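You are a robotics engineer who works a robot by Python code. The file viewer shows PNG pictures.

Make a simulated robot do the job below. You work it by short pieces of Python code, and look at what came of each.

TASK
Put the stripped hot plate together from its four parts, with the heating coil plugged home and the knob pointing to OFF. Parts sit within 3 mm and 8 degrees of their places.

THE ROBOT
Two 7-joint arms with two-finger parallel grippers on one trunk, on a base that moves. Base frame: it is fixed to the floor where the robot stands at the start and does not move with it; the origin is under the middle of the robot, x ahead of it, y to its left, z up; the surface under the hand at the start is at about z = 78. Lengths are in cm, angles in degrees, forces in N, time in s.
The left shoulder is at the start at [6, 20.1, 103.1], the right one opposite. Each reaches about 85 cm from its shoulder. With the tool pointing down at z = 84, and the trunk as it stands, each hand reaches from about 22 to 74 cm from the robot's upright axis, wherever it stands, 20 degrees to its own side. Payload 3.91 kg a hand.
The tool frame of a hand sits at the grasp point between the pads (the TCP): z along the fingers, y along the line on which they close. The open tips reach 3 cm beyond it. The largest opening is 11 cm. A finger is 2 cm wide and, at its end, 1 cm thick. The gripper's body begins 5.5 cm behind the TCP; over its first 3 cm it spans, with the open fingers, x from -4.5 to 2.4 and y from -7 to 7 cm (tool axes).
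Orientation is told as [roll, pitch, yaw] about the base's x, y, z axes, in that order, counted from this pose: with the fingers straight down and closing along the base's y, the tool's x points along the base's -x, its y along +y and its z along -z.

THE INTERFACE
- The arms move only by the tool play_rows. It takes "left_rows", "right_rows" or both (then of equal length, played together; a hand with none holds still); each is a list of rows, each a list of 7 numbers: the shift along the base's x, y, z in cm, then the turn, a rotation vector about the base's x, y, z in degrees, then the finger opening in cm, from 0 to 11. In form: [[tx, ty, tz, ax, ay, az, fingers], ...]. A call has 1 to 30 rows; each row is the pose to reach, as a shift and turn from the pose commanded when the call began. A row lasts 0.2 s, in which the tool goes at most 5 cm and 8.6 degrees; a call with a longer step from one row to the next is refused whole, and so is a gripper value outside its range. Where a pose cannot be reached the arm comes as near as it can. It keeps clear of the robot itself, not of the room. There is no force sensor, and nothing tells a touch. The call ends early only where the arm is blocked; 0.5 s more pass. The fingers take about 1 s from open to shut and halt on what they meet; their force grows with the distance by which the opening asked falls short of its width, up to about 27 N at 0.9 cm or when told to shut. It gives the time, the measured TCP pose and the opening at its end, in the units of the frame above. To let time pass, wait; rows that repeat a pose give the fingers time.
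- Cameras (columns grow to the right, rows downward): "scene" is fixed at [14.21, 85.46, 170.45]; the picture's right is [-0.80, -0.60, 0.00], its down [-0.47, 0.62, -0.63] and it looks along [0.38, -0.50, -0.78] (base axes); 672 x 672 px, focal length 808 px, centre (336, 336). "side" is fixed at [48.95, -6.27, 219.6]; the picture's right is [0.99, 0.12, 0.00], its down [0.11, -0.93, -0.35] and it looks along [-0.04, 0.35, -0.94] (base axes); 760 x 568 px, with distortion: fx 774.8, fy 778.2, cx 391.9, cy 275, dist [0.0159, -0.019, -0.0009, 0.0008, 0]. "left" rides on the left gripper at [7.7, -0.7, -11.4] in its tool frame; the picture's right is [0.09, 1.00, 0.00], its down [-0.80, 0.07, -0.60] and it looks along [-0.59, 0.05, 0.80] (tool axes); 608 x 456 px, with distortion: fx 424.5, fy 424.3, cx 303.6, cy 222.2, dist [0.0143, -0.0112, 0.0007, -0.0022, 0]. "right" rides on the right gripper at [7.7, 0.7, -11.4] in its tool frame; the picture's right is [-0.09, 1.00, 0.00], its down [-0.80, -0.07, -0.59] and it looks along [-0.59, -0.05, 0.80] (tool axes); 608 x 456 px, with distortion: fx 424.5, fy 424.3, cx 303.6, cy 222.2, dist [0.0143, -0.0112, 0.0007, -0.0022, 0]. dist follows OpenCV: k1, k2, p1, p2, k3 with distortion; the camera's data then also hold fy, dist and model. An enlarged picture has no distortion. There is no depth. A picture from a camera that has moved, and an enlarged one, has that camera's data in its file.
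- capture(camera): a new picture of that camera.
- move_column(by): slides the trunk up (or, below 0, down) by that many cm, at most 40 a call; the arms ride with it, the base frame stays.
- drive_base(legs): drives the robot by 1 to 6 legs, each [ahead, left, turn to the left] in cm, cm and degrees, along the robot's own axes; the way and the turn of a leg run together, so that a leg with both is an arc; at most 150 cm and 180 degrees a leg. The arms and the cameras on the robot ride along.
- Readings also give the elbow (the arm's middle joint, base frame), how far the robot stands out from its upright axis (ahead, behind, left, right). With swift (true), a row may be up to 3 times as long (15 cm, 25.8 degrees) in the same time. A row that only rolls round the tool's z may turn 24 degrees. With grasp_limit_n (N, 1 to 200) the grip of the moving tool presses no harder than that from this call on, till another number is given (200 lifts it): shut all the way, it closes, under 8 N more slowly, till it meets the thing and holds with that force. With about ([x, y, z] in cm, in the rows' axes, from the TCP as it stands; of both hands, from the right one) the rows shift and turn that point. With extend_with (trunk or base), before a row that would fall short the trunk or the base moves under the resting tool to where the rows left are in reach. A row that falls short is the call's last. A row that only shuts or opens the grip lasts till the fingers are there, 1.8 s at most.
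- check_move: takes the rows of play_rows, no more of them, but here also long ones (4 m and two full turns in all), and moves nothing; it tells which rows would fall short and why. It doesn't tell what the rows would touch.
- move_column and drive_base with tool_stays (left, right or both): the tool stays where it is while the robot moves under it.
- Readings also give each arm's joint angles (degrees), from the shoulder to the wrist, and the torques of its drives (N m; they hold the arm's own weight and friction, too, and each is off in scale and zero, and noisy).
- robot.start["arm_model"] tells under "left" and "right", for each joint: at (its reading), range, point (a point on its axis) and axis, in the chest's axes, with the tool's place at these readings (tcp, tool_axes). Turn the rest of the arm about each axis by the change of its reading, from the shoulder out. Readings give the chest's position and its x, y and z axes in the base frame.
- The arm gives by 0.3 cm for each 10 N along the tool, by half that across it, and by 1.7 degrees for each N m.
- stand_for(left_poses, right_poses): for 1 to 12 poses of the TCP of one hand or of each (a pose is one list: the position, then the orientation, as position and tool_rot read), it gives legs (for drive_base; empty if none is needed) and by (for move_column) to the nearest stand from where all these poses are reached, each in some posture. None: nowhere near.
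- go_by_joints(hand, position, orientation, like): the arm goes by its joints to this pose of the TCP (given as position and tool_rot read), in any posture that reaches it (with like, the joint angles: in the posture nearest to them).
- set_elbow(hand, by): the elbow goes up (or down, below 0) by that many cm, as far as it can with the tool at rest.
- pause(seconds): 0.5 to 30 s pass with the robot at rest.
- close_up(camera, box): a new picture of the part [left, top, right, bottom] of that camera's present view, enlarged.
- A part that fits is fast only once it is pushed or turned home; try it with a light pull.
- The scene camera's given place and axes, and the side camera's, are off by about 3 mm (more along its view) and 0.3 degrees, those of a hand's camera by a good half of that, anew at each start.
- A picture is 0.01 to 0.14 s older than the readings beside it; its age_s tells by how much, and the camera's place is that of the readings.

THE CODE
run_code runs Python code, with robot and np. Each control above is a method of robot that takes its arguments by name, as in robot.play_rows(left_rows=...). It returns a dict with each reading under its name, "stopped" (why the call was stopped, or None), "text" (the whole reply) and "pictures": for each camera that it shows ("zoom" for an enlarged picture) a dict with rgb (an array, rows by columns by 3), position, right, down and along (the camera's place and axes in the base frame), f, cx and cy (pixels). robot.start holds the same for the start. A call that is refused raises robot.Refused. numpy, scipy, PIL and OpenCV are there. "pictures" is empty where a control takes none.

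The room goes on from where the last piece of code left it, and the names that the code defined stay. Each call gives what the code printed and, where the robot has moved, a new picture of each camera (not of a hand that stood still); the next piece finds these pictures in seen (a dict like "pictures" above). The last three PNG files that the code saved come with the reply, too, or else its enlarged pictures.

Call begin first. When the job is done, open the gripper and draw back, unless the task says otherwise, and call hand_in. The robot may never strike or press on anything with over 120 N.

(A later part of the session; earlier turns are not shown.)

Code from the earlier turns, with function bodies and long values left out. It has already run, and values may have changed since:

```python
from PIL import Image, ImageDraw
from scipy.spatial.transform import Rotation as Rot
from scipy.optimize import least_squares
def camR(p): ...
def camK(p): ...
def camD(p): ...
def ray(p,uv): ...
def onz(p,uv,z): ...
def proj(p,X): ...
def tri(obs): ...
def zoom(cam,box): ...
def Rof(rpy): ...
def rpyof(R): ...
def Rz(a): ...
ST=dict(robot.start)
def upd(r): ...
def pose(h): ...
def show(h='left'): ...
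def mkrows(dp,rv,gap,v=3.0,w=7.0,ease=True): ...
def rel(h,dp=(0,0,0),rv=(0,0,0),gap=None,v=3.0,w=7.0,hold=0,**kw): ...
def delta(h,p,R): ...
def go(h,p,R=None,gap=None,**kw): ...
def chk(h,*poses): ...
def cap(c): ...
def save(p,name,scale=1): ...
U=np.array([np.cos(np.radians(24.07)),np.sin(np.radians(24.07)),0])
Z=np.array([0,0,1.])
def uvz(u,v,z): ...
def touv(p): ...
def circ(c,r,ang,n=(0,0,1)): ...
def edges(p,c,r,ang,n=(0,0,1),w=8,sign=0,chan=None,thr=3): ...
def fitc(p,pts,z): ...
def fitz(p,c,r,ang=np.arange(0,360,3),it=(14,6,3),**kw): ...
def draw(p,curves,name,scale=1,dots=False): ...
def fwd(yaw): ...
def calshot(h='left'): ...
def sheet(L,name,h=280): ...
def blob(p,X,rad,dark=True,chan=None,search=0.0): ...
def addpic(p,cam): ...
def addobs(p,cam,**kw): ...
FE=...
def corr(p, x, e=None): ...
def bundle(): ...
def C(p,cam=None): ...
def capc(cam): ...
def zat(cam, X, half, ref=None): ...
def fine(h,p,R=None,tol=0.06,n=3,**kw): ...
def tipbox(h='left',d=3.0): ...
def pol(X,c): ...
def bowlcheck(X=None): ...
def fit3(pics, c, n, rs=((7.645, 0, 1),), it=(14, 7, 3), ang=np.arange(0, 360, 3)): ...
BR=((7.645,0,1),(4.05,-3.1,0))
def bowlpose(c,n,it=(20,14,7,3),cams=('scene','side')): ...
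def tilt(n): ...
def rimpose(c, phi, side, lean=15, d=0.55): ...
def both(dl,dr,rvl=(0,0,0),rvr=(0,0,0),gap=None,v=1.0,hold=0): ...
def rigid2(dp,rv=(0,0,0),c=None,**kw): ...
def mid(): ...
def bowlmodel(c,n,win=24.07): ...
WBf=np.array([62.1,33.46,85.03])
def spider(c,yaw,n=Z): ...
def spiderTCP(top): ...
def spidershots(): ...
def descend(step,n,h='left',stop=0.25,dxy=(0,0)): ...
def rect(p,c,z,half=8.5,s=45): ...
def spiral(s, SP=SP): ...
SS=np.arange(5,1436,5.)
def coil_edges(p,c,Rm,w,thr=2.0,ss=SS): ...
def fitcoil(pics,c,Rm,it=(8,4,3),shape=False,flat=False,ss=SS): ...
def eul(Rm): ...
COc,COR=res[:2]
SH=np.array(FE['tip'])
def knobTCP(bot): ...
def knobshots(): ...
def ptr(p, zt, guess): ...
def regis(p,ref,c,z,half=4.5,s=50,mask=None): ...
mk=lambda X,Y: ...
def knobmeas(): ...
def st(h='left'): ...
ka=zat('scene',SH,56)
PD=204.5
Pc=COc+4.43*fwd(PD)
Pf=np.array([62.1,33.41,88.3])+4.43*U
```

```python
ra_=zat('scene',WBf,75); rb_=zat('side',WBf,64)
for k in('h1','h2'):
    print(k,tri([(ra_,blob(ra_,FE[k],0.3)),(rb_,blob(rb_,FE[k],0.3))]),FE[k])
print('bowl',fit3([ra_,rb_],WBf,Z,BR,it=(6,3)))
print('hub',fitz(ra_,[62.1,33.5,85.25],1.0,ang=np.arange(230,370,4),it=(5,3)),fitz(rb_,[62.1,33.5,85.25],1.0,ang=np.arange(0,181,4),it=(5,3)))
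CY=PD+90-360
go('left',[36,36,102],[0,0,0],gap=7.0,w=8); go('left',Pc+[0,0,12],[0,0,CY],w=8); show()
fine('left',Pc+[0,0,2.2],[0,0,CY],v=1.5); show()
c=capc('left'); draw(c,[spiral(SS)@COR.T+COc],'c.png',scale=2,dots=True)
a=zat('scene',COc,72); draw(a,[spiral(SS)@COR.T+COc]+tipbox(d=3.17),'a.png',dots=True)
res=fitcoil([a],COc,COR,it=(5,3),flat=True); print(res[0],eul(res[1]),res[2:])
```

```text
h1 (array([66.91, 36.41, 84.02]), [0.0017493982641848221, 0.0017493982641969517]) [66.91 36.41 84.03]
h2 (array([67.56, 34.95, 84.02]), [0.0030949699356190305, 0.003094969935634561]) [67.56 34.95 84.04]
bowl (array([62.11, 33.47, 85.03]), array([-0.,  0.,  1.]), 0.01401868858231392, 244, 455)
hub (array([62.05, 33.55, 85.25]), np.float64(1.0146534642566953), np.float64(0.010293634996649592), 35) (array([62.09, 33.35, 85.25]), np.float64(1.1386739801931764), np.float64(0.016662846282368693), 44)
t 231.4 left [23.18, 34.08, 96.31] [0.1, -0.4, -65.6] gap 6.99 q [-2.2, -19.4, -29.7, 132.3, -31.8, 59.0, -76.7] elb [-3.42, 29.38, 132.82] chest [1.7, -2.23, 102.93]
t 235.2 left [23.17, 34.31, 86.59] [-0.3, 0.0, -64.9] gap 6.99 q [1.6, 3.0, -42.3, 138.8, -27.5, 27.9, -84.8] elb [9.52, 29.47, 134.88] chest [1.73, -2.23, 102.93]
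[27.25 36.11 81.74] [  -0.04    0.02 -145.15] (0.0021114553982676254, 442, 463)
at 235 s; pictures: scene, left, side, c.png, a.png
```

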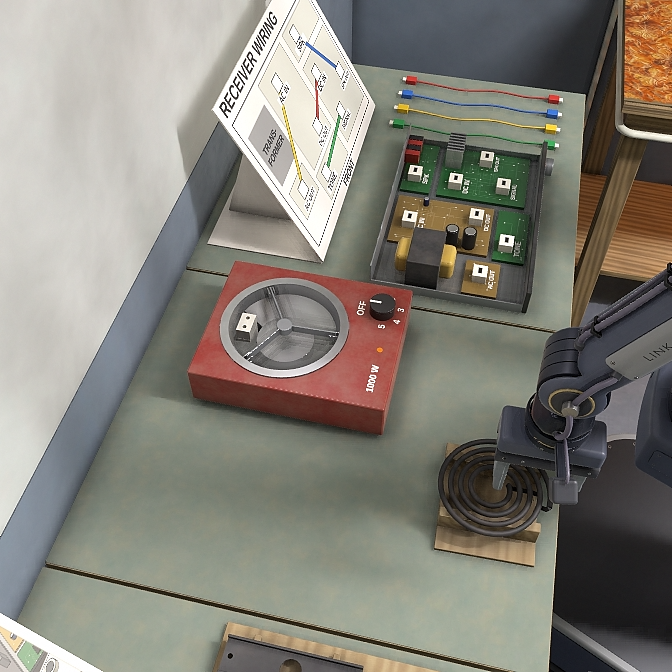

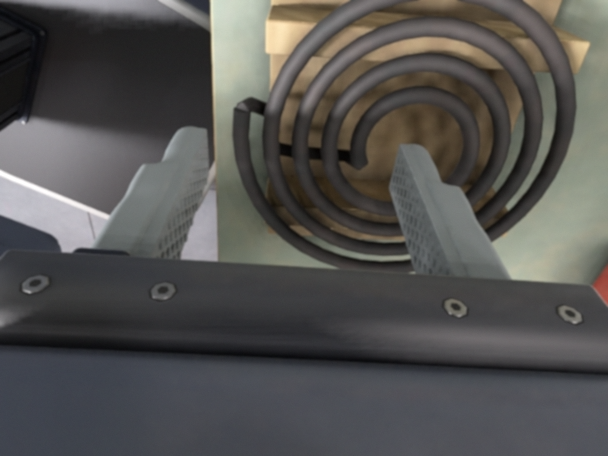

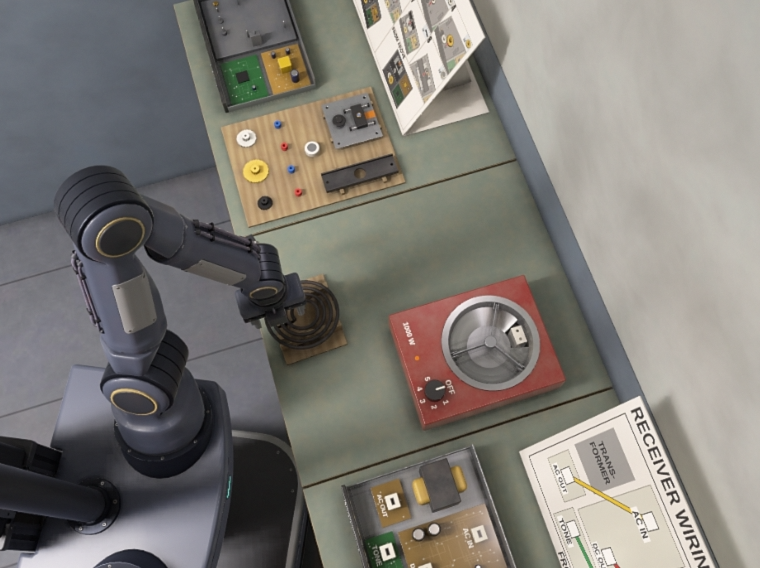

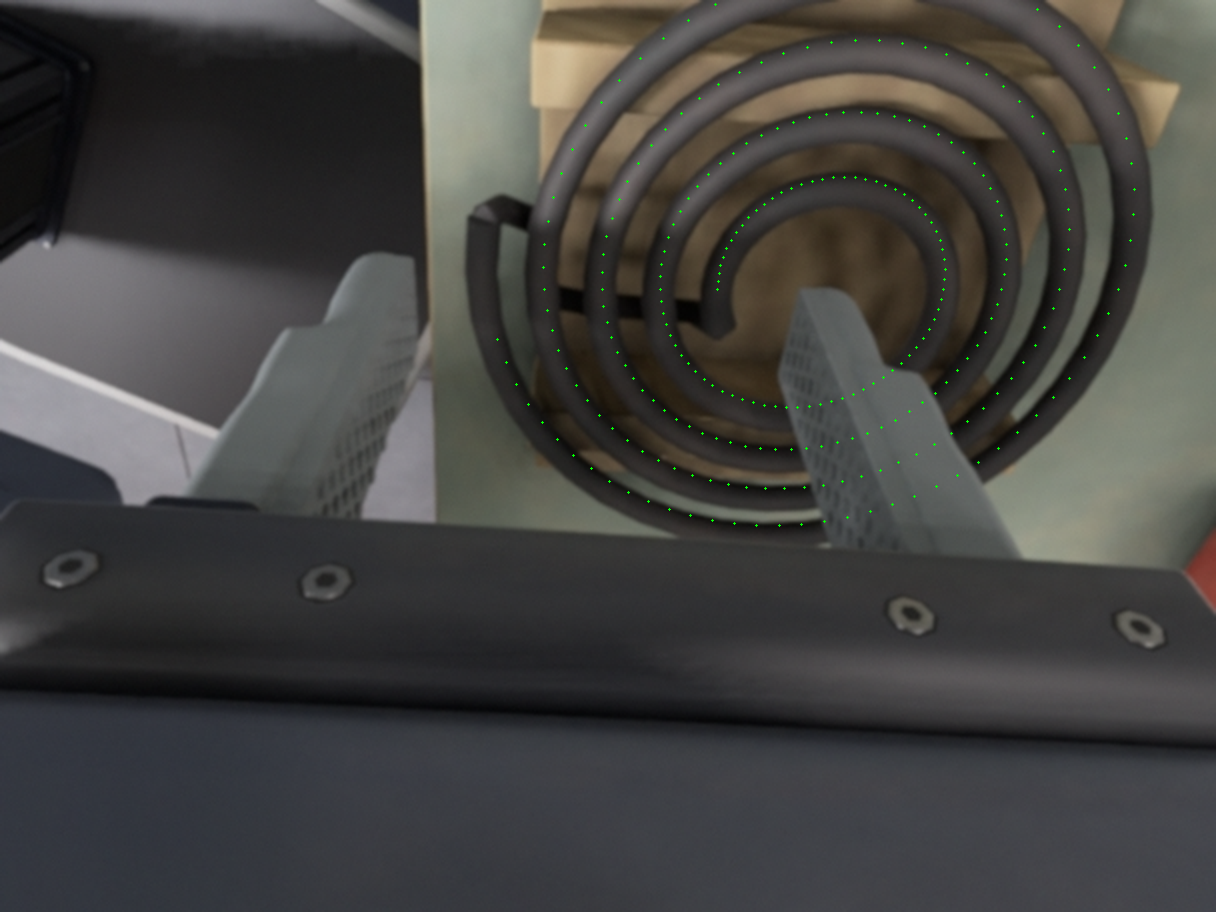

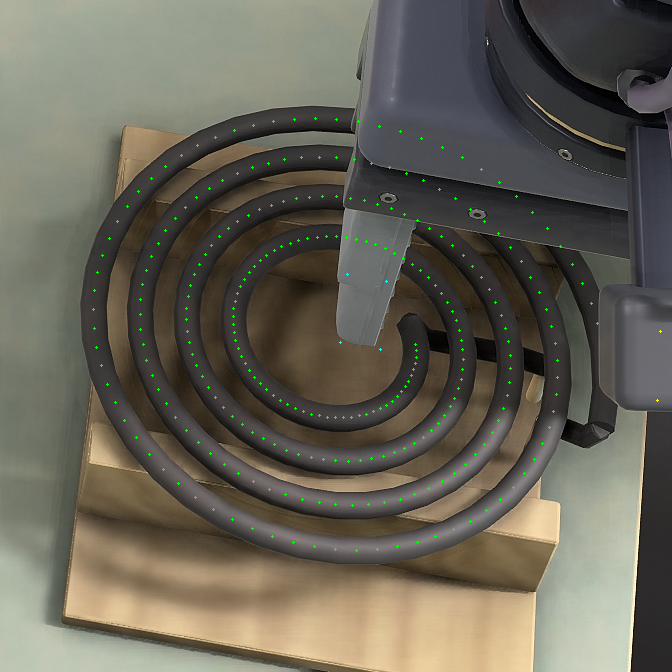

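```python
Pc2=Pc+0.12*fwd(CY)
go('left',Pc2+[0,0,0.8],[0,0,CY],v=0.6); go('left',Pc2,[0,0,CY],v=0.4); show()
a=zat('scene',COc,72); res=fitcoil([a],COc,COR,it=(5,3),flat=True); print(res[0],eul(res[1]),res[2:])
if np.linalg.norm(res[0]-COc)<0.15:
    rel('left',gap=6.2,hold=1); rel('left',gap=0,hold=2); show()
    a=zat('scene',COc,72); res=fitcoil([a],COc,COR,it=(8,5,3)); print(res[0],eul(res[1]),res[2:])
    pg,Rgc=pose('left')
    rel('left',[0,0,1.0],v=0.4); show()
    a=zat('scene',COc+Z,72); b=zat('side',COc+Z,64); res=fitcoil([a,b],res[0]+Z,res[1],it=(10,5,3)); print(res[0],eul(res[1]),res[2:])
    draw(a,[spiral(SS)@res[1].T+res[0]],'a.png',dots=True)
```

```text
t 237.4 left [23.44, 34.26, 84.38] [0.2, -0.4, -65.4] gap 6.99 q [6.5, 9.5, -40.5, 139.3, -21.7, 20.2, -91.3] elb [13.67, 29.68, 134.16] chest [1.73, -2.23, 102.93]
[27.25 36.11 81.74] [  -0.04    0.02 -145.36] (0.0012102395204997007, 414, 443)
t 239.6 left [23.33, 34.13, 84.3] [0.1, -0.3, -65.5] gap 5.64 q [6.2, 9.3, -40.7, 139.5, -22.1, 20.0, -90.8] elb [13.18, 29.75, 134.36] chest [1.74, -2.22, 102.93]
[27.27 36.07 81.74] [   0.05    0.27 -146.38] (0.0008536681302491189, 425, 440)
t 240.7 left [23.24, 34.31, 85.22] [0.0, -0.3, -65.5] gap 5.64 q [4.1, 6.6, -41.4, 139.3, -24.5, 23.3, -88.4] elb [11.58, 29.35, 134.49] chest [1.73, -2.23, 102.93]
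[27.26 36.06 82.66] [   0.06    0.17 -146.22] (0.001233701395150777, 795, 855)
at 241 s; pictures: scene, left, side, a.png
```

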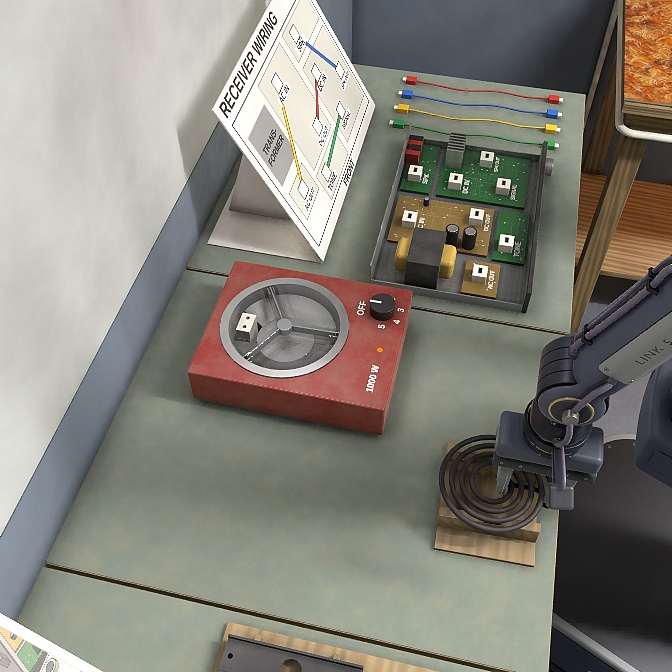

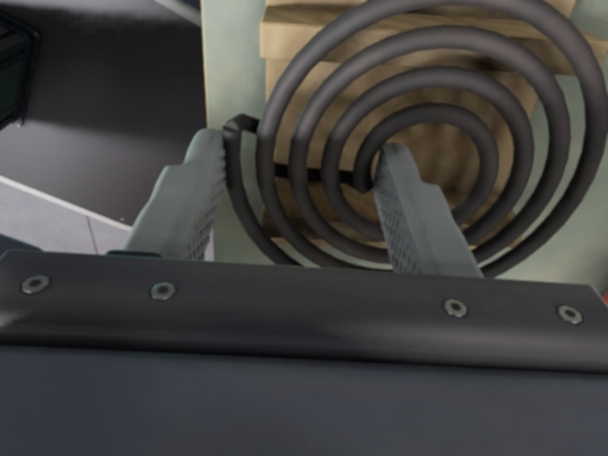

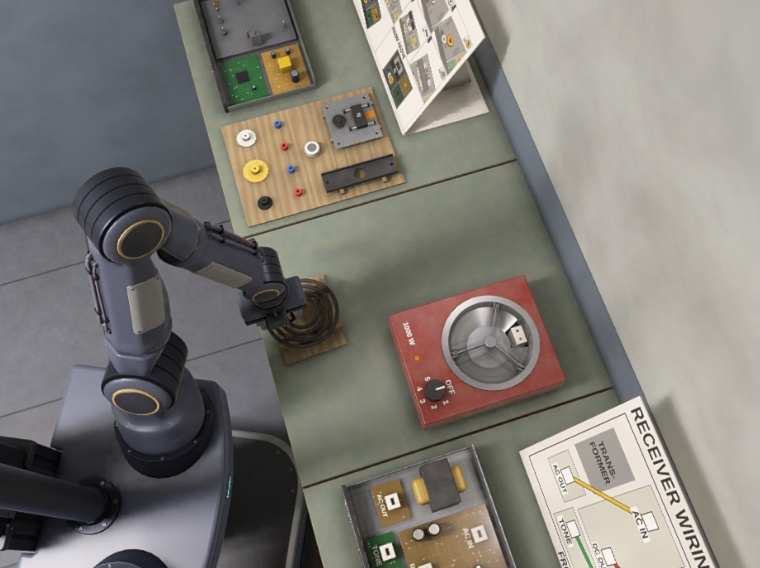

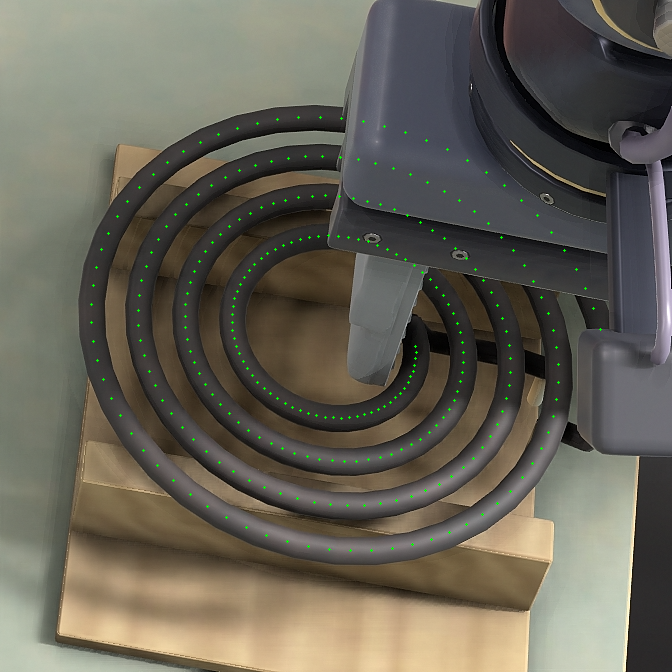

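```python
p,R=pose('left'); CO=R.T@(res[0]-p); CR=R.T@res[1]
def coilkin():
    p,R=pose('left'); return p+R@CO,R@CR
def coilmeas(it=(12,6,3),pr=True):
    c_,R_=coilkin(); a=zat('scene',c_,80); b=zat('side',c_,70)
    res=fitcoil([a,b],c_,R_,it=it)
    if pr: print('coil',res[0],eul(res[1]),res[2:],'kin',c_,eul(R_))
    return res[0],res[1],a,b
rel('left',[0,0,9],v=1.5); go('left',[44,34,102],[0,0,-65.5],v=2); show()
PRv=np.array([36,14,98.]); 
print(chk('right',([32,-5,104],[0,-35,40]),([34,14,98],[0,-62,65])))
cm=coilmeas()
```

```text
t 245.4 left [43.95, 33.81, 101.99] [0.1, -0.2, -66.0] gap 5.58 q [-9.5, 13.5, -27.6, 95.0, -14.0, 67.3, -77.9] elb [15.42, 27.61, 134.25] chest [1.84, -2.29, 103.11]
every row is in reach
coil [47.92 35.64 99.38] [  -0.22    0.18 -146.7 ] (0.009256904500119956, 787, 842) kin [47.99 35.53 99.44] [  -0.02    0.28 -146.72]
at 245 s; pictures: scene, left, side, 441_zoom.png, 442_zoom.png
```

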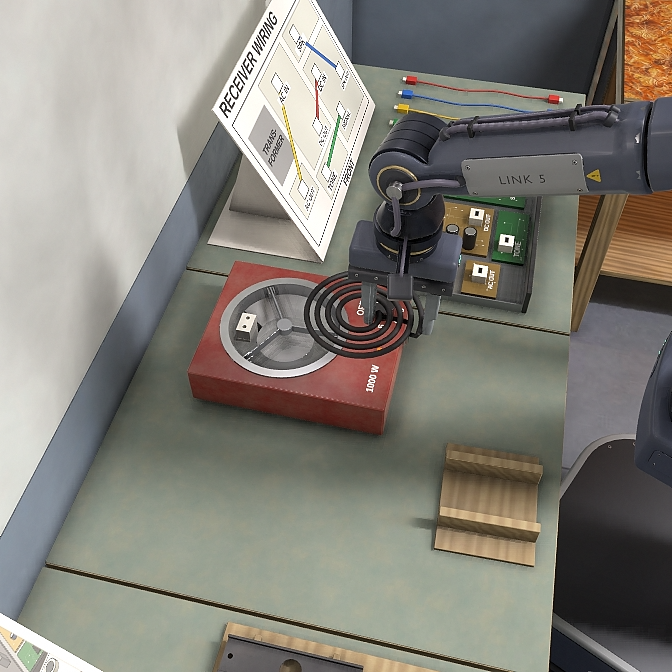

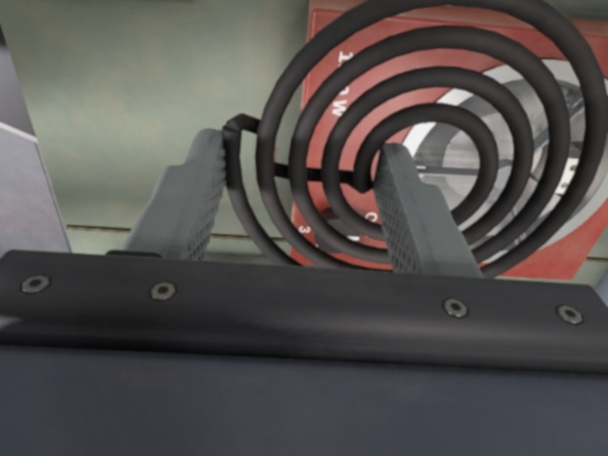

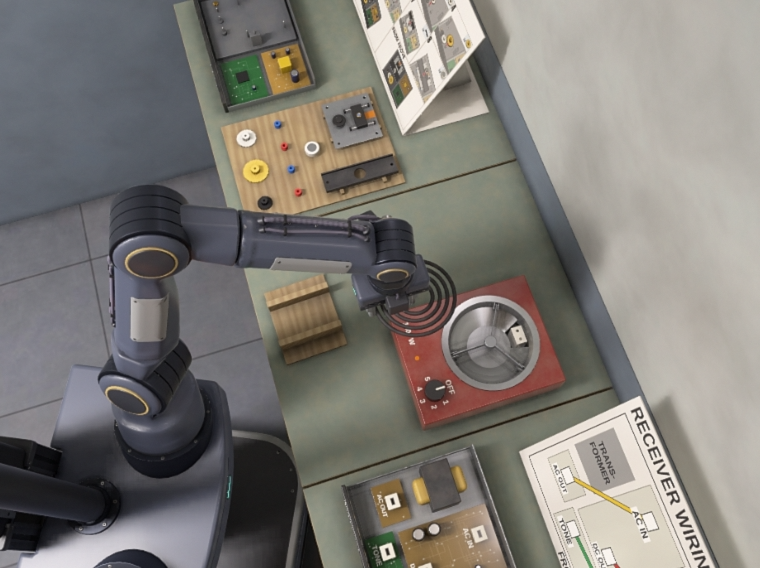

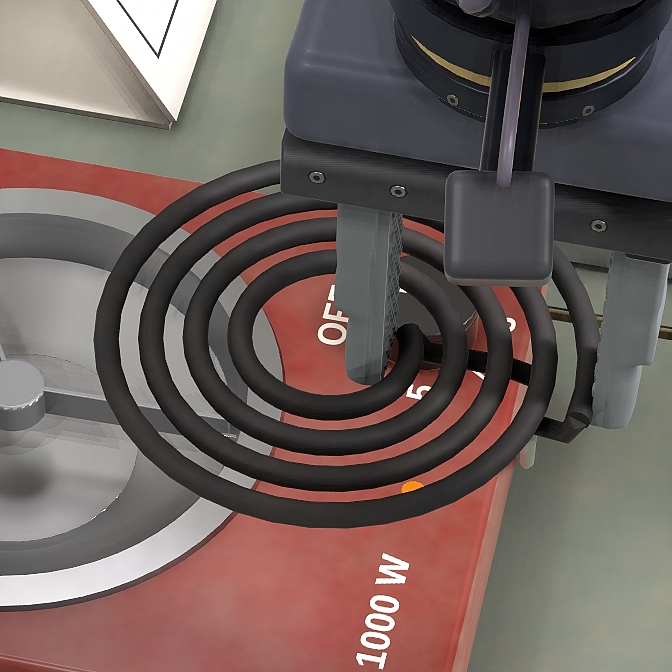

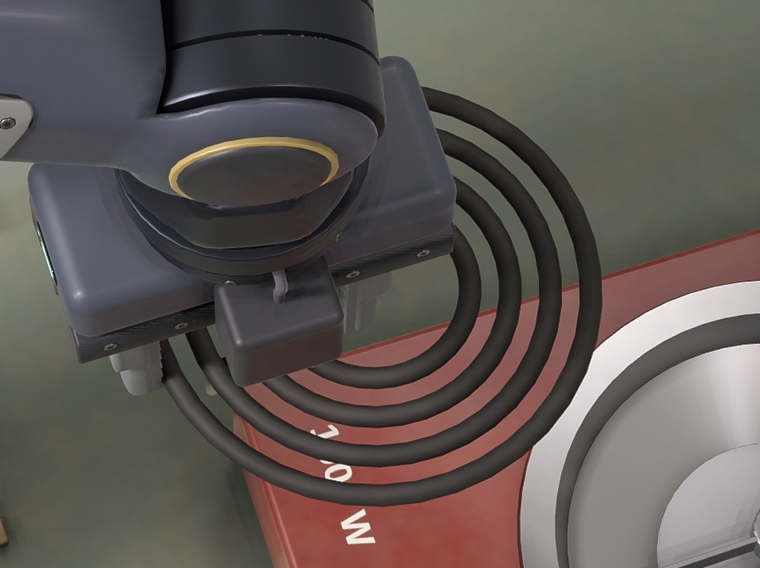

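```python
PV=[]
def pinguess(c_,R_,a=-10.6):
    return [c_+R_@Rz(a)@np.array([5.62,s*0.8,-3.0]) for s in(1,-1)]
def pinview(cm):
    c_,R_,a,b=cm; g=pinguess(c_,R_); m=(g[0]+g[1])/2
    za=zat('scene',m,56); zb=zat('side',m,63); PV.append((c_,R_,za,zb))
pinview(cm)
for y in (-100,-125):
    go('left',[44,34,102],[0,0,y],w=7); show(); cm=coilmeas(); pinview(cm)
def crop(p,X,h=60,s=4,marks=()):
    c=np.round(proj(p,X)).astype(int); im=Image.fromarray(np.clip(p['rgb']*1.3,0,255).astype(np.uint8)).crop((c[0]-h,c[1]-h,c[0]+h,c[1]+h)).resize((2*h*s,2*h*s),Image.BICUBIC)
    d=ImageDraw.Draw(im)
    for M in marks:
        x,y=(proj(p,M)-c+h+0.5)*s; d.ellipse([x-2,y-2,x+2,y+2],fill='lime')
    return im,c-h
W=Image.new('RGB',(480*3,480)); ORG=[]
for i,(c_,R_,za,zb) in enumerate(PV):
    g=pinguess(c_,R_); im,o=crop(za,(g[0]+g[1])/2+[0,0,0.6],marks=g); W.paste(im,(480*i,0)); ORG.append(o)
W.save('a.png')
```

```text
t 247.0 left [44.08, 33.9, 102.04] [0.0, 0.2, -99.8] gap 5.58 q [-5.2, 13.2, -22.7, 94.5, -15.4, 67.9, -110.9] elb [15.33, 28.51, 133.98] chest [1.84, -2.29, 103.11]
coil [48.37 33.4  99.4 ] [ -0.56   0.66 178.96] (0.012237772661286672, 620, 801) kin [48.39 33.11 99.48] [ -0.43   0.25 179.48]
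t 248.6 left [44.04, 33.94, 102.06] [-0.3, 0.0, -125.1] gap 5.58 q [-2.2, 13.1, -19.1, 94.3, -16.3, 68.5, -135.5] elb [15.73, 28.99, 133.82] chest [1.84, -2.29, 103.11]
coil [47.69 31.68 99.39] [ -0.75  -0.14 152.17] (0.014493092646606365, 701, 816) kin [47.58 31.38 99.48] [ -0.29  -0.08 154.18]
at 249 s; pictures: scene, left, side, a.png
```

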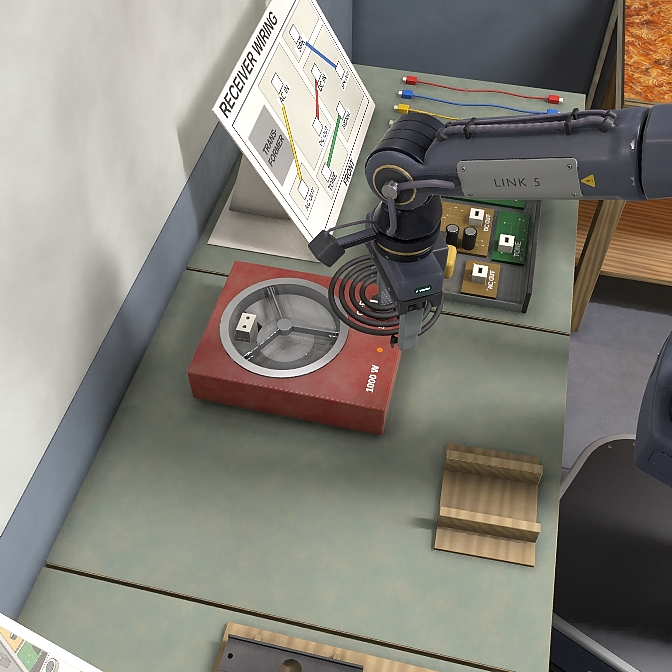

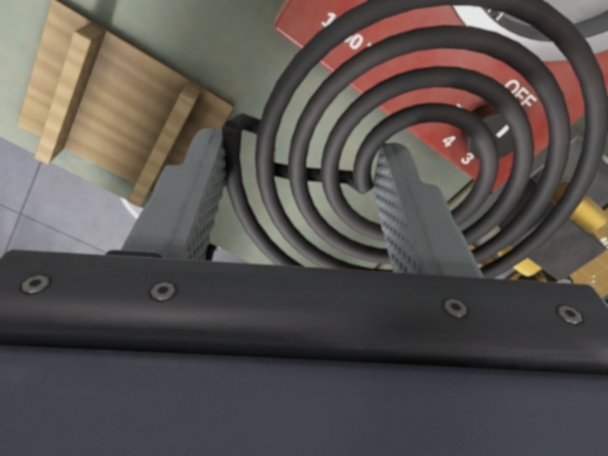

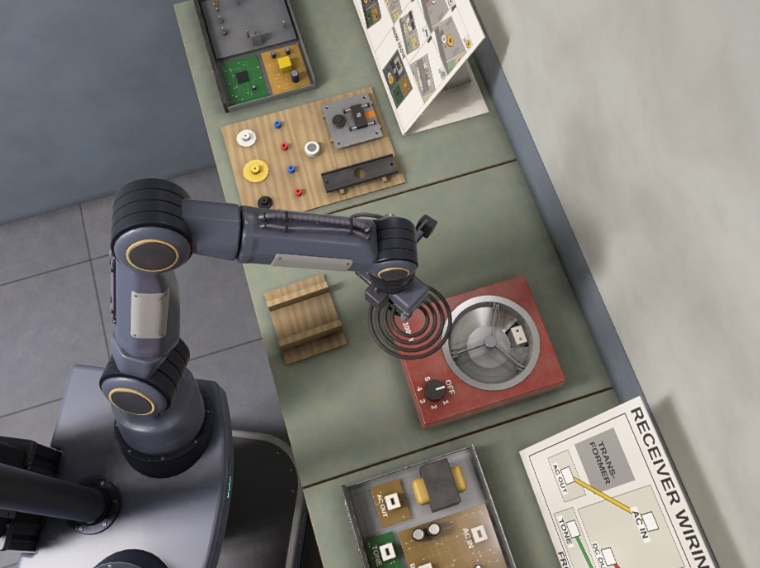

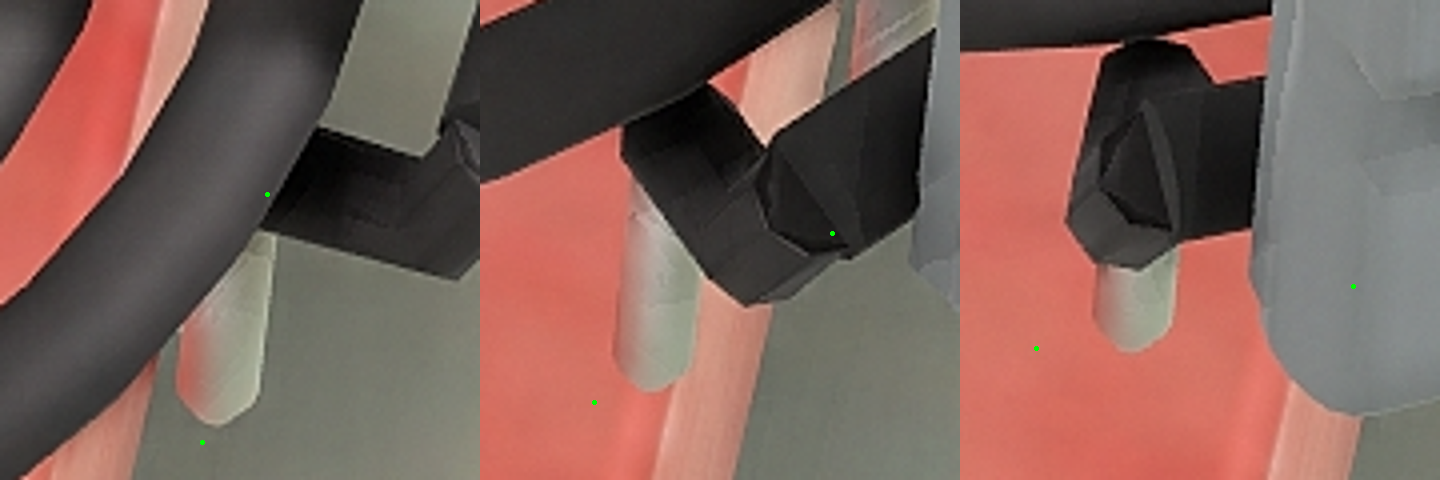

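```python
YW=[-66.0,-99.8,-125.1]; RK=[None,None,None]
RK=[Rof([0.1,-0.2,-66.0])@CR,Rof([0,0.2,-99.8])@CR,Rof([-0.3,0,-125.1])@CR]
go('left',[44,34,102],[0,0,-10],w=7); go('left',[46,36,102],[0,0,114],w=7)
for y in (114,140,165):
    go('left',[46,36,102],[0,0,y],w=7); show(); cm=coilmeas(); pinview(cm); RK.append(coilkin()[1])
W=Image.new('RGB',(480*3,480))
for i,(c_,R_,za,zb) in enumerate(PV[3:]):
    g=pinguess(c_,RK[3+i],-8.5); im,o=crop(za,(g[0]+g[1])/2+[0,0,0.6],marks=g); W.paste(im,(480*i,0)); ORG.append(o)
W.save('a.png')
```

```text
t 257.5 left [45.89, 36.11, 101.96] [0.0, 0.2, 114.1] gap 5.58 q [-27.5, 24.9, -60.4, 88.9, 4.6, 68.2, 84.7] elb [20.47, 21.85, 134.11] chest [1.74, -2.32, 103.0]
coil [41.99 34.27 99.36] [-0.85  0.09 32.21] (0.013738317868174033, 836, 950) kin [41.87 34.36 99.4 ] [-0.43  0.25 33.38]
t 258.8 left [45.98, 35.93, 101.91] [0.1, -0.2, 140.1] gap 5.58 q [-31.5, 28.6, -67.8, 88.8, 9.8, 68.9, 106.8] elb [21.42, 19.78, 133.63] chest [1.75, -2.33, 102.95]
coil [43.23 32.51 99.36] [-0.6   0.12 59.25] (0.010668696867302319, 778, 917) kin [43.11 32.6  99.36] [-0.02  0.28 59.38]
t 260.2 left [46.03, 35.95, 102.08] [-0.1, 0.0, 164.5] gap 5.58 q [-33.9, 31.8, -73.9, 88.8, 14.9, 69.5, 127.1] elb [22.66, 18.2, 133.58] chest [1.75, -2.34, 102.95]
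coil [44.99 31.75 99.43] [-1.13  0.07 84.41] (0.011426418295915397, 773, 878) kin [44.8  31.74 99.52] [-0.25  0.12 83.78]
at 260 s; pictures: scene, left, side, a.png
```

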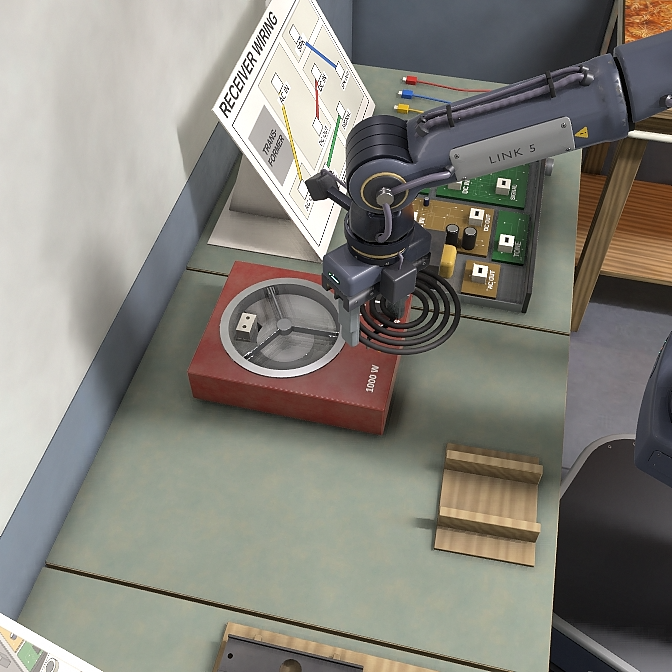

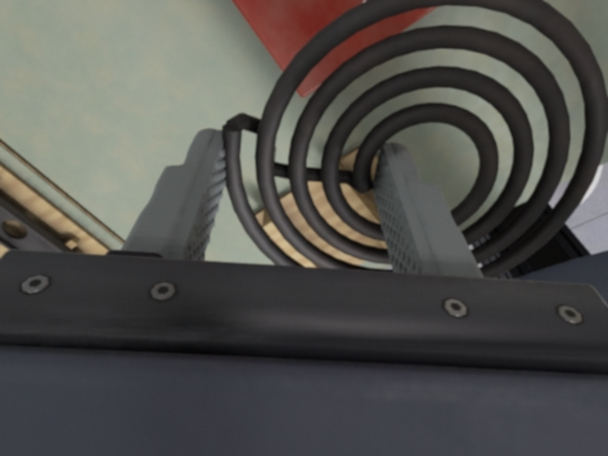

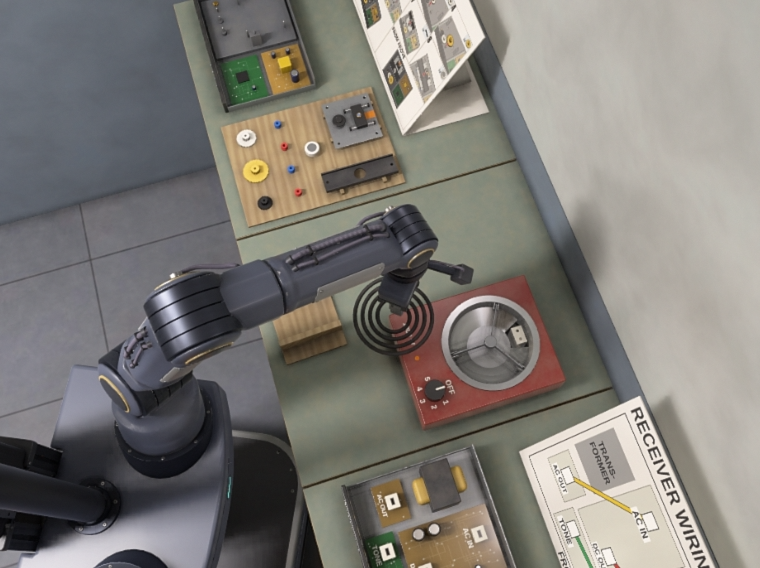

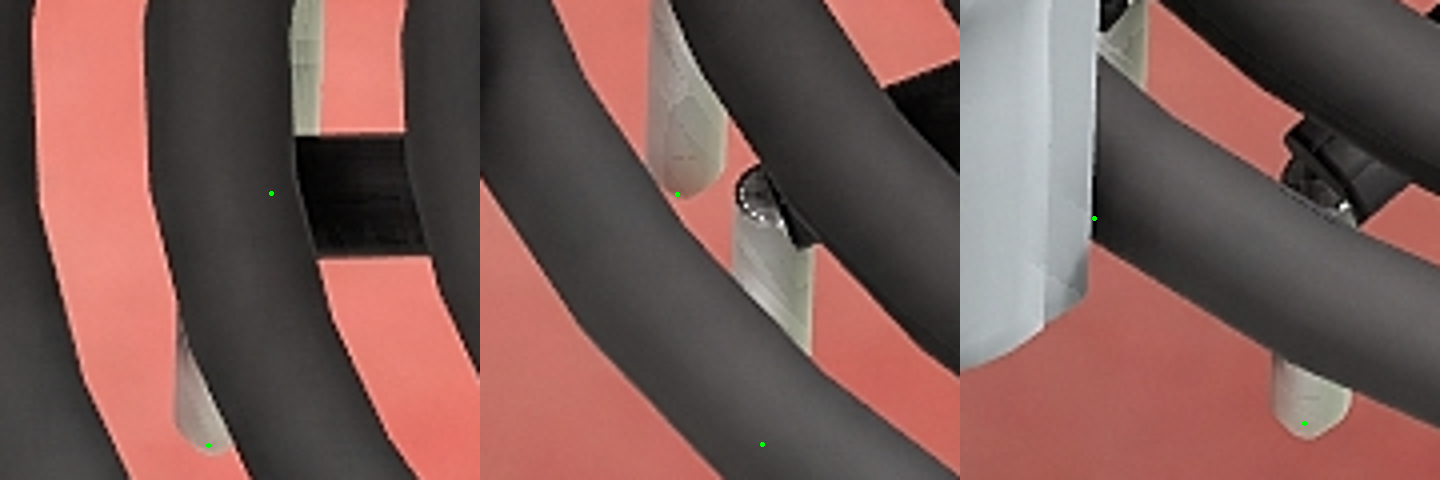

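```python
ob=[(0,1,217,415),(1,1,171,381),(2,1,171,342),(4,1,203,190),(3,0,213,445),(5,0,349,429),(4,0,292,None)]
def pins(c_,R_,x):
    return [c_+R_@Rz(x[0])@np.array([x[1],x[2]+s*0.8,x[3]]) for s in(1,-1)]
def f(x):
    out=[x[2]*30]
    for i,k,px,py in ob:
        c_,_,za,_=PV[i]; q=proj(za,pins(c_,RK[i],x)[k]); t=np.array([px,py or 0])/4-0.5+ORG[i]
        out.append(q[0]-t[0])
        if py: out.append((q[1]-t[1])*0.5)
    return np.array(out)
s=least_squares(f,[-8.5,5.62,0,-3]); PX=s.x; print(PX,s.fun)
HM=(np.array(FE['h1'])+np.array(FE['h2']))/2
# wanted coil frame
CRf=Rz(24.07-PX[0]); Rf=CRf@CR.T; print(rpyof(Rf))
def coilTCP(ztip):
    c_=np.r_[HM[:2],ztip]-CRf@Rz(PX[0])@np.array([PX[1],PX[2],PX[3]])
    return c_-Rf@CO
print(coilTCP(84.03), coilTCP(84.03)+Rf@CO)
print(chk('left',(coilTCP(92),Rf),(coilTCP(82),Rf)))
go('left',[50,36,101],Rf,w=7); go('left',coilTCP(90),Rf,v=2); show()
go('left',coilTCP(86),Rf,v=1.2); show()
cm=coilmeas(); Rk_=coilkin()[1]; g=pins(cm[0],Rk_,PX); print(g[0]-FE['h1'],g[1]-FE['h2'])
```

```text
[-7.98  5.61 -0.02 -3.01] [-0.53 -0.44 -0.95 -1.07 -1.03 -0.37 -0.42 -0.72  1.26 -0.64  0.96  0.55 -0.31 -1.07]
[ -0.18  -0.27 112.77]
[66.17 35.04 89.61] [62.11 33.41 87.04]
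every row is in reach
t 265.3 left [65.91, 35.1, 95.62] [0.1, -0.6, 112.7] gap 5.58 q [-0.9, 60.2, -45.6, 35.3, 19.5, 85.1, 90.0] elb [37.47, 23.07, 119.03] chest [1.78, -2.31, 102.98]
t 266.8 left [66.01, 34.91, 91.39] [-0.1, -0.1, 112.8] gap 5.58 q [-0.6, 62.1, -44.6, 39.5, 20.0, 78.9, 89.3] elb [37.49, 22.63, 118.15] chest [1.78, -2.31, 102.98]
coil [62.18 33.15 88.89] [-0.53 -0.19 30.49] (0.0011116124339400901, 840, 874) kin [61.95 33.27 88.83] [-0.15  0.1  32.08]
[ 0.07 -0.27  1.84] [ 0.07 -0.27  1.84]
at 267 s; pictures: scene, left, side, 479_zoom.png, 480_zoom.png
```

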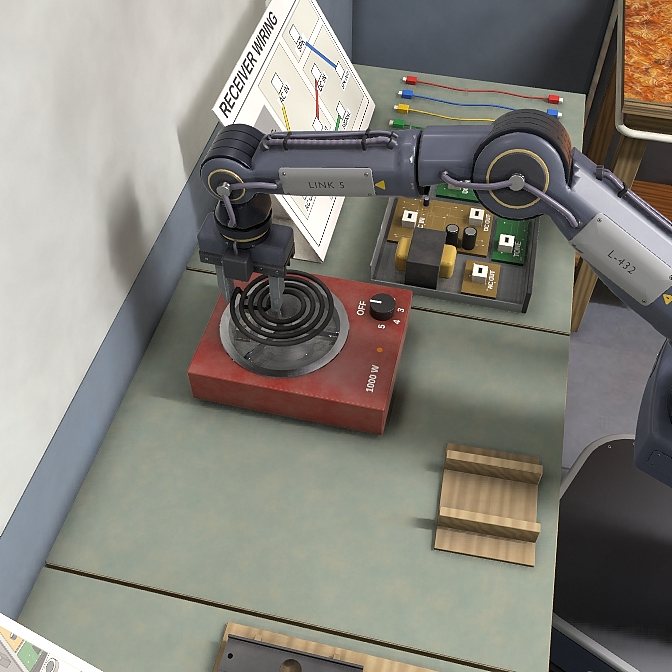

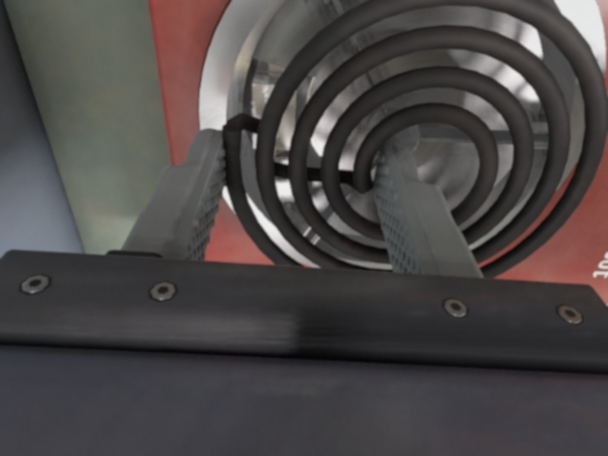

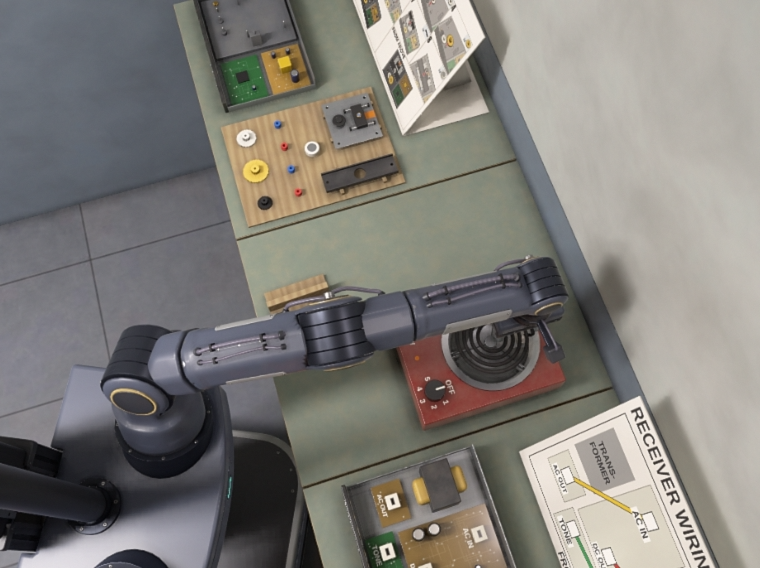

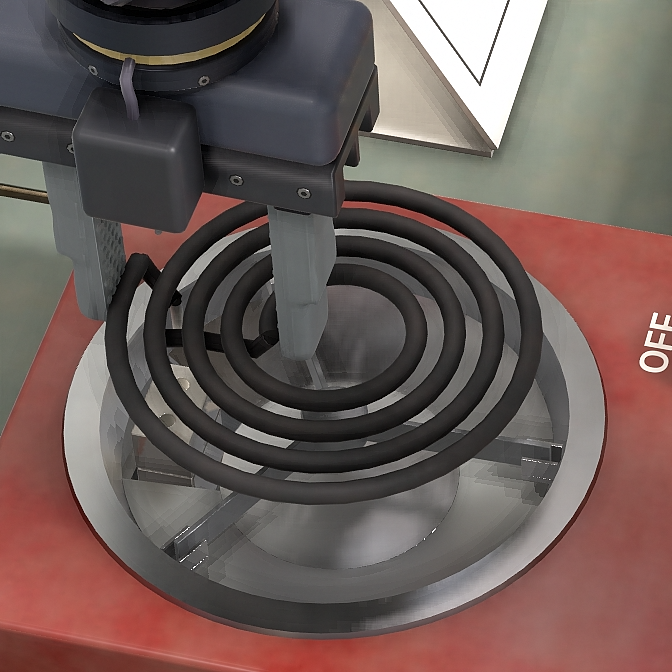

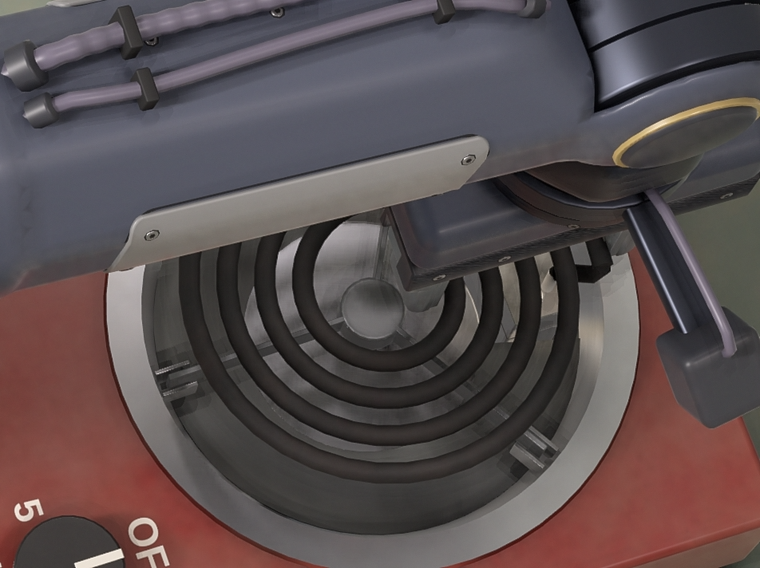

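```python
def pinerr():
    cm=coilmeas(it=(8,5,3)); Rk_=coilkin()[1]
    # tilt from the pictures, heading from the arm
    e=eul(cm[1]); Rm=Rot.from_euler('xyz',[e[0],e[1],eul(Rk_)[2]],degrees=True).as_matrix()
    g=pins(cm[0],Rk_,PX); g2=pins(cm[0],Rm,PX); print('pin-hole',g[0]-FE['h1'],g[1]-FE['h2'],'| with seen tilt',g2[0]-FE['h1'])
    za=zat('scene',HM+[0,0,0.8],56); zb=zat('side',HM+[0,0,0.8],63)
    mk_=[FE['h1'],FE['h2'],g[0],g[1]]
    W=Image.new('RGB',(1280,640)); W.paste(crop(za,HM+[0,0,0.8],h=80,marks=mk_)[0],(0,0)); W.paste(crop(zb,HM+[0,0,0.8],h=80,marks=mk_)[0],(640,0)); W.save('a.png')
    return (g[0]+g[1])/2-HM,cm
rel('left',[-0.07,0.27,-1.4],v=0.5,hold=1); show()
e,cm=pinerr()
```

```text
t 267.9 left [66.18, 35.33, 90.28] [-0.1, -0.1, 112.8] gap 5.58 q [0.5, 63.3, -44.2, 39.2, 20.3, 77.9, 89.0] elb [37.94, 22.95, 117.21] chest [1.78, -2.31, 102.98]
coil [62.28 33.55 87.57] [-0.52 -0.19 30.62] (0.002000326611737435, 837, 886) kin [62.12 33.69 87.72] [-0.15  0.1  32.08]
pin-hole [0.17 0.14 0.51] [0.18 0.14 0.52] | with seen tilt [0.19 0.13 0.54]
at 268 s; pictures: scene, left, side, a.png
```

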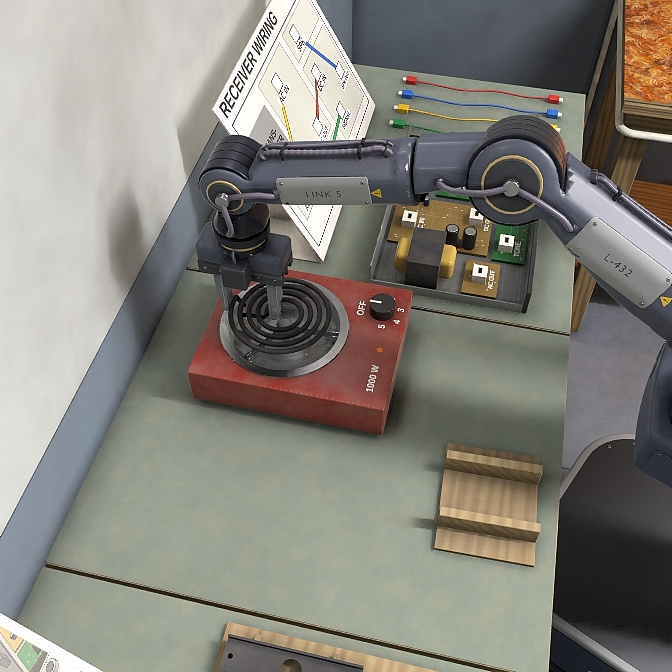

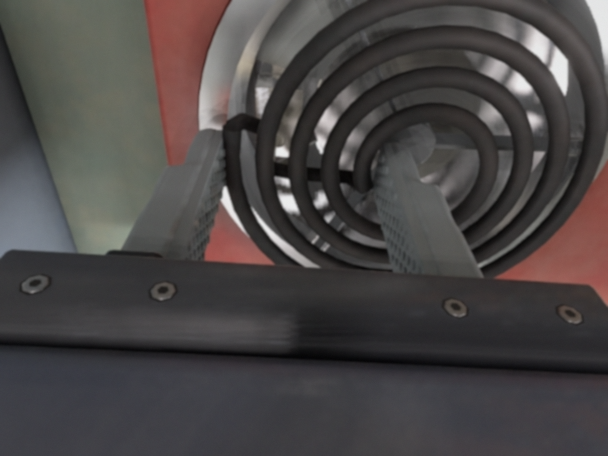

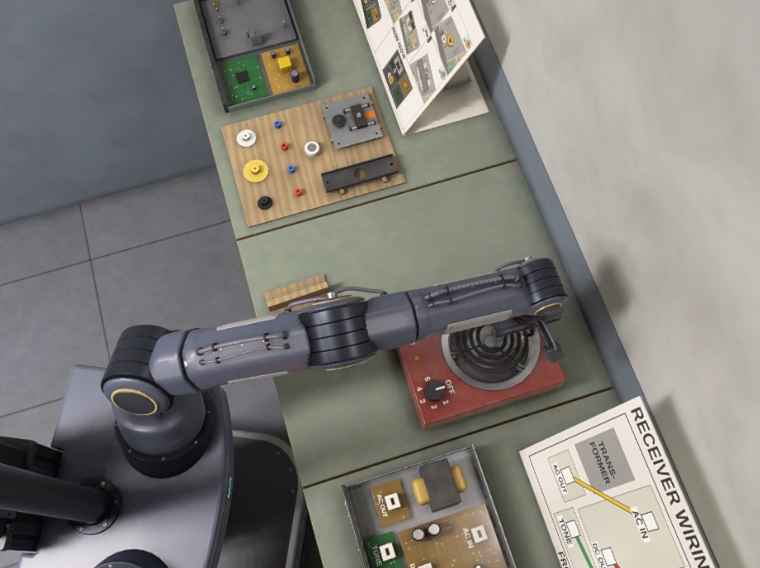

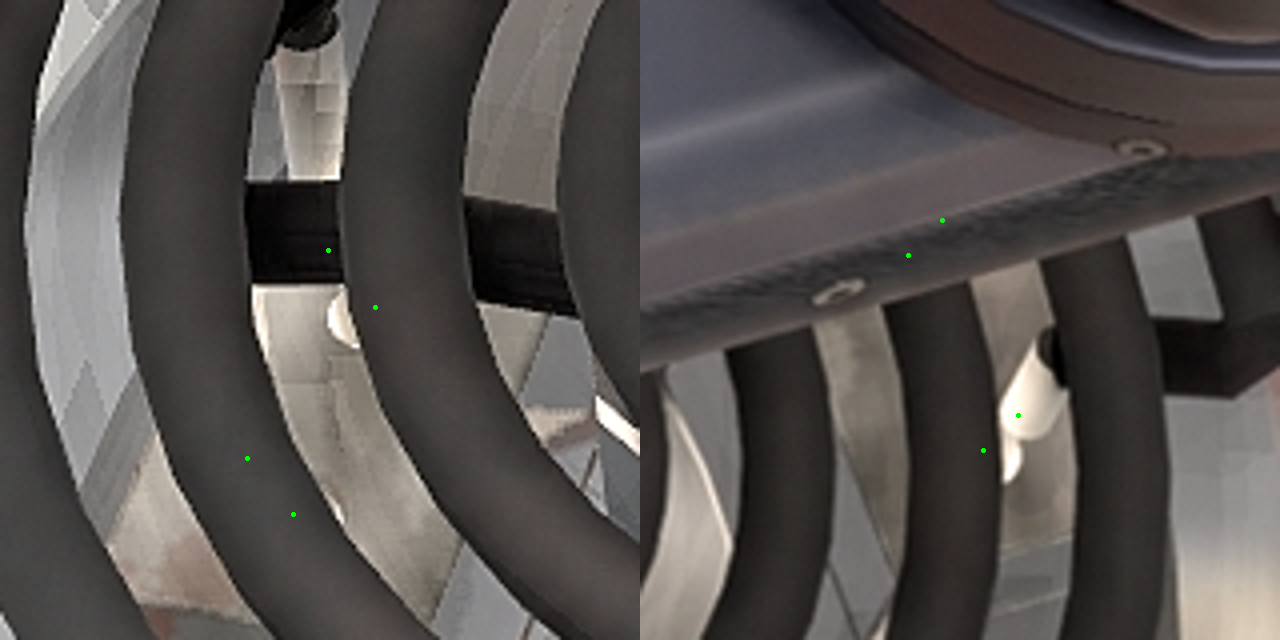

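```python
for i in range(4):
    rel('left',[-e[0],-e[1],min(0,0.25-e[2])],hold=2); st()
    e,cm=pinerr()
    if np.linalg.norm(e[:2])<0.05: break
```

```text
[66.03, 35.2, 89.77] [-0.2, -0.1, 112.8] 5.58 [-6.8, -19.87, -0.95, -5.76, 0.04, 0.05, 0.07]
coil [62.04 33.41 87.25] [-0.55 -0.21 30.38] (0.0011711618000164181, 821, 883) kin [61.97 33.56 87.2 ] [-0.17  0.   32.08]
pin-hole [-0.07 -0.01  0.21] [-0.06 -0.    0.21] | with seen tilt [-0.05 -0.02  0.23]
[65.92, 35.11, 89.83] [-0.2, -0.1, 112.8] 5.58 [-6.84, -20.13, -0.98, -5.75, 0.06, 0.11, 0.06]
coil [62.12 33.4  87.29] [-0.51 -0.19 30.85] (0.0014151946022611384, 826, 872) kin [61.86 33.47 87.26] [-0.17  0.   32.08]
pin-hole [ 0.01 -0.02  0.25] [ 0.02 -0.01  0.26] | with seen tilt [ 0.03 -0.03  0.27]
at 269 s; pictures: scene, side, a.png
```

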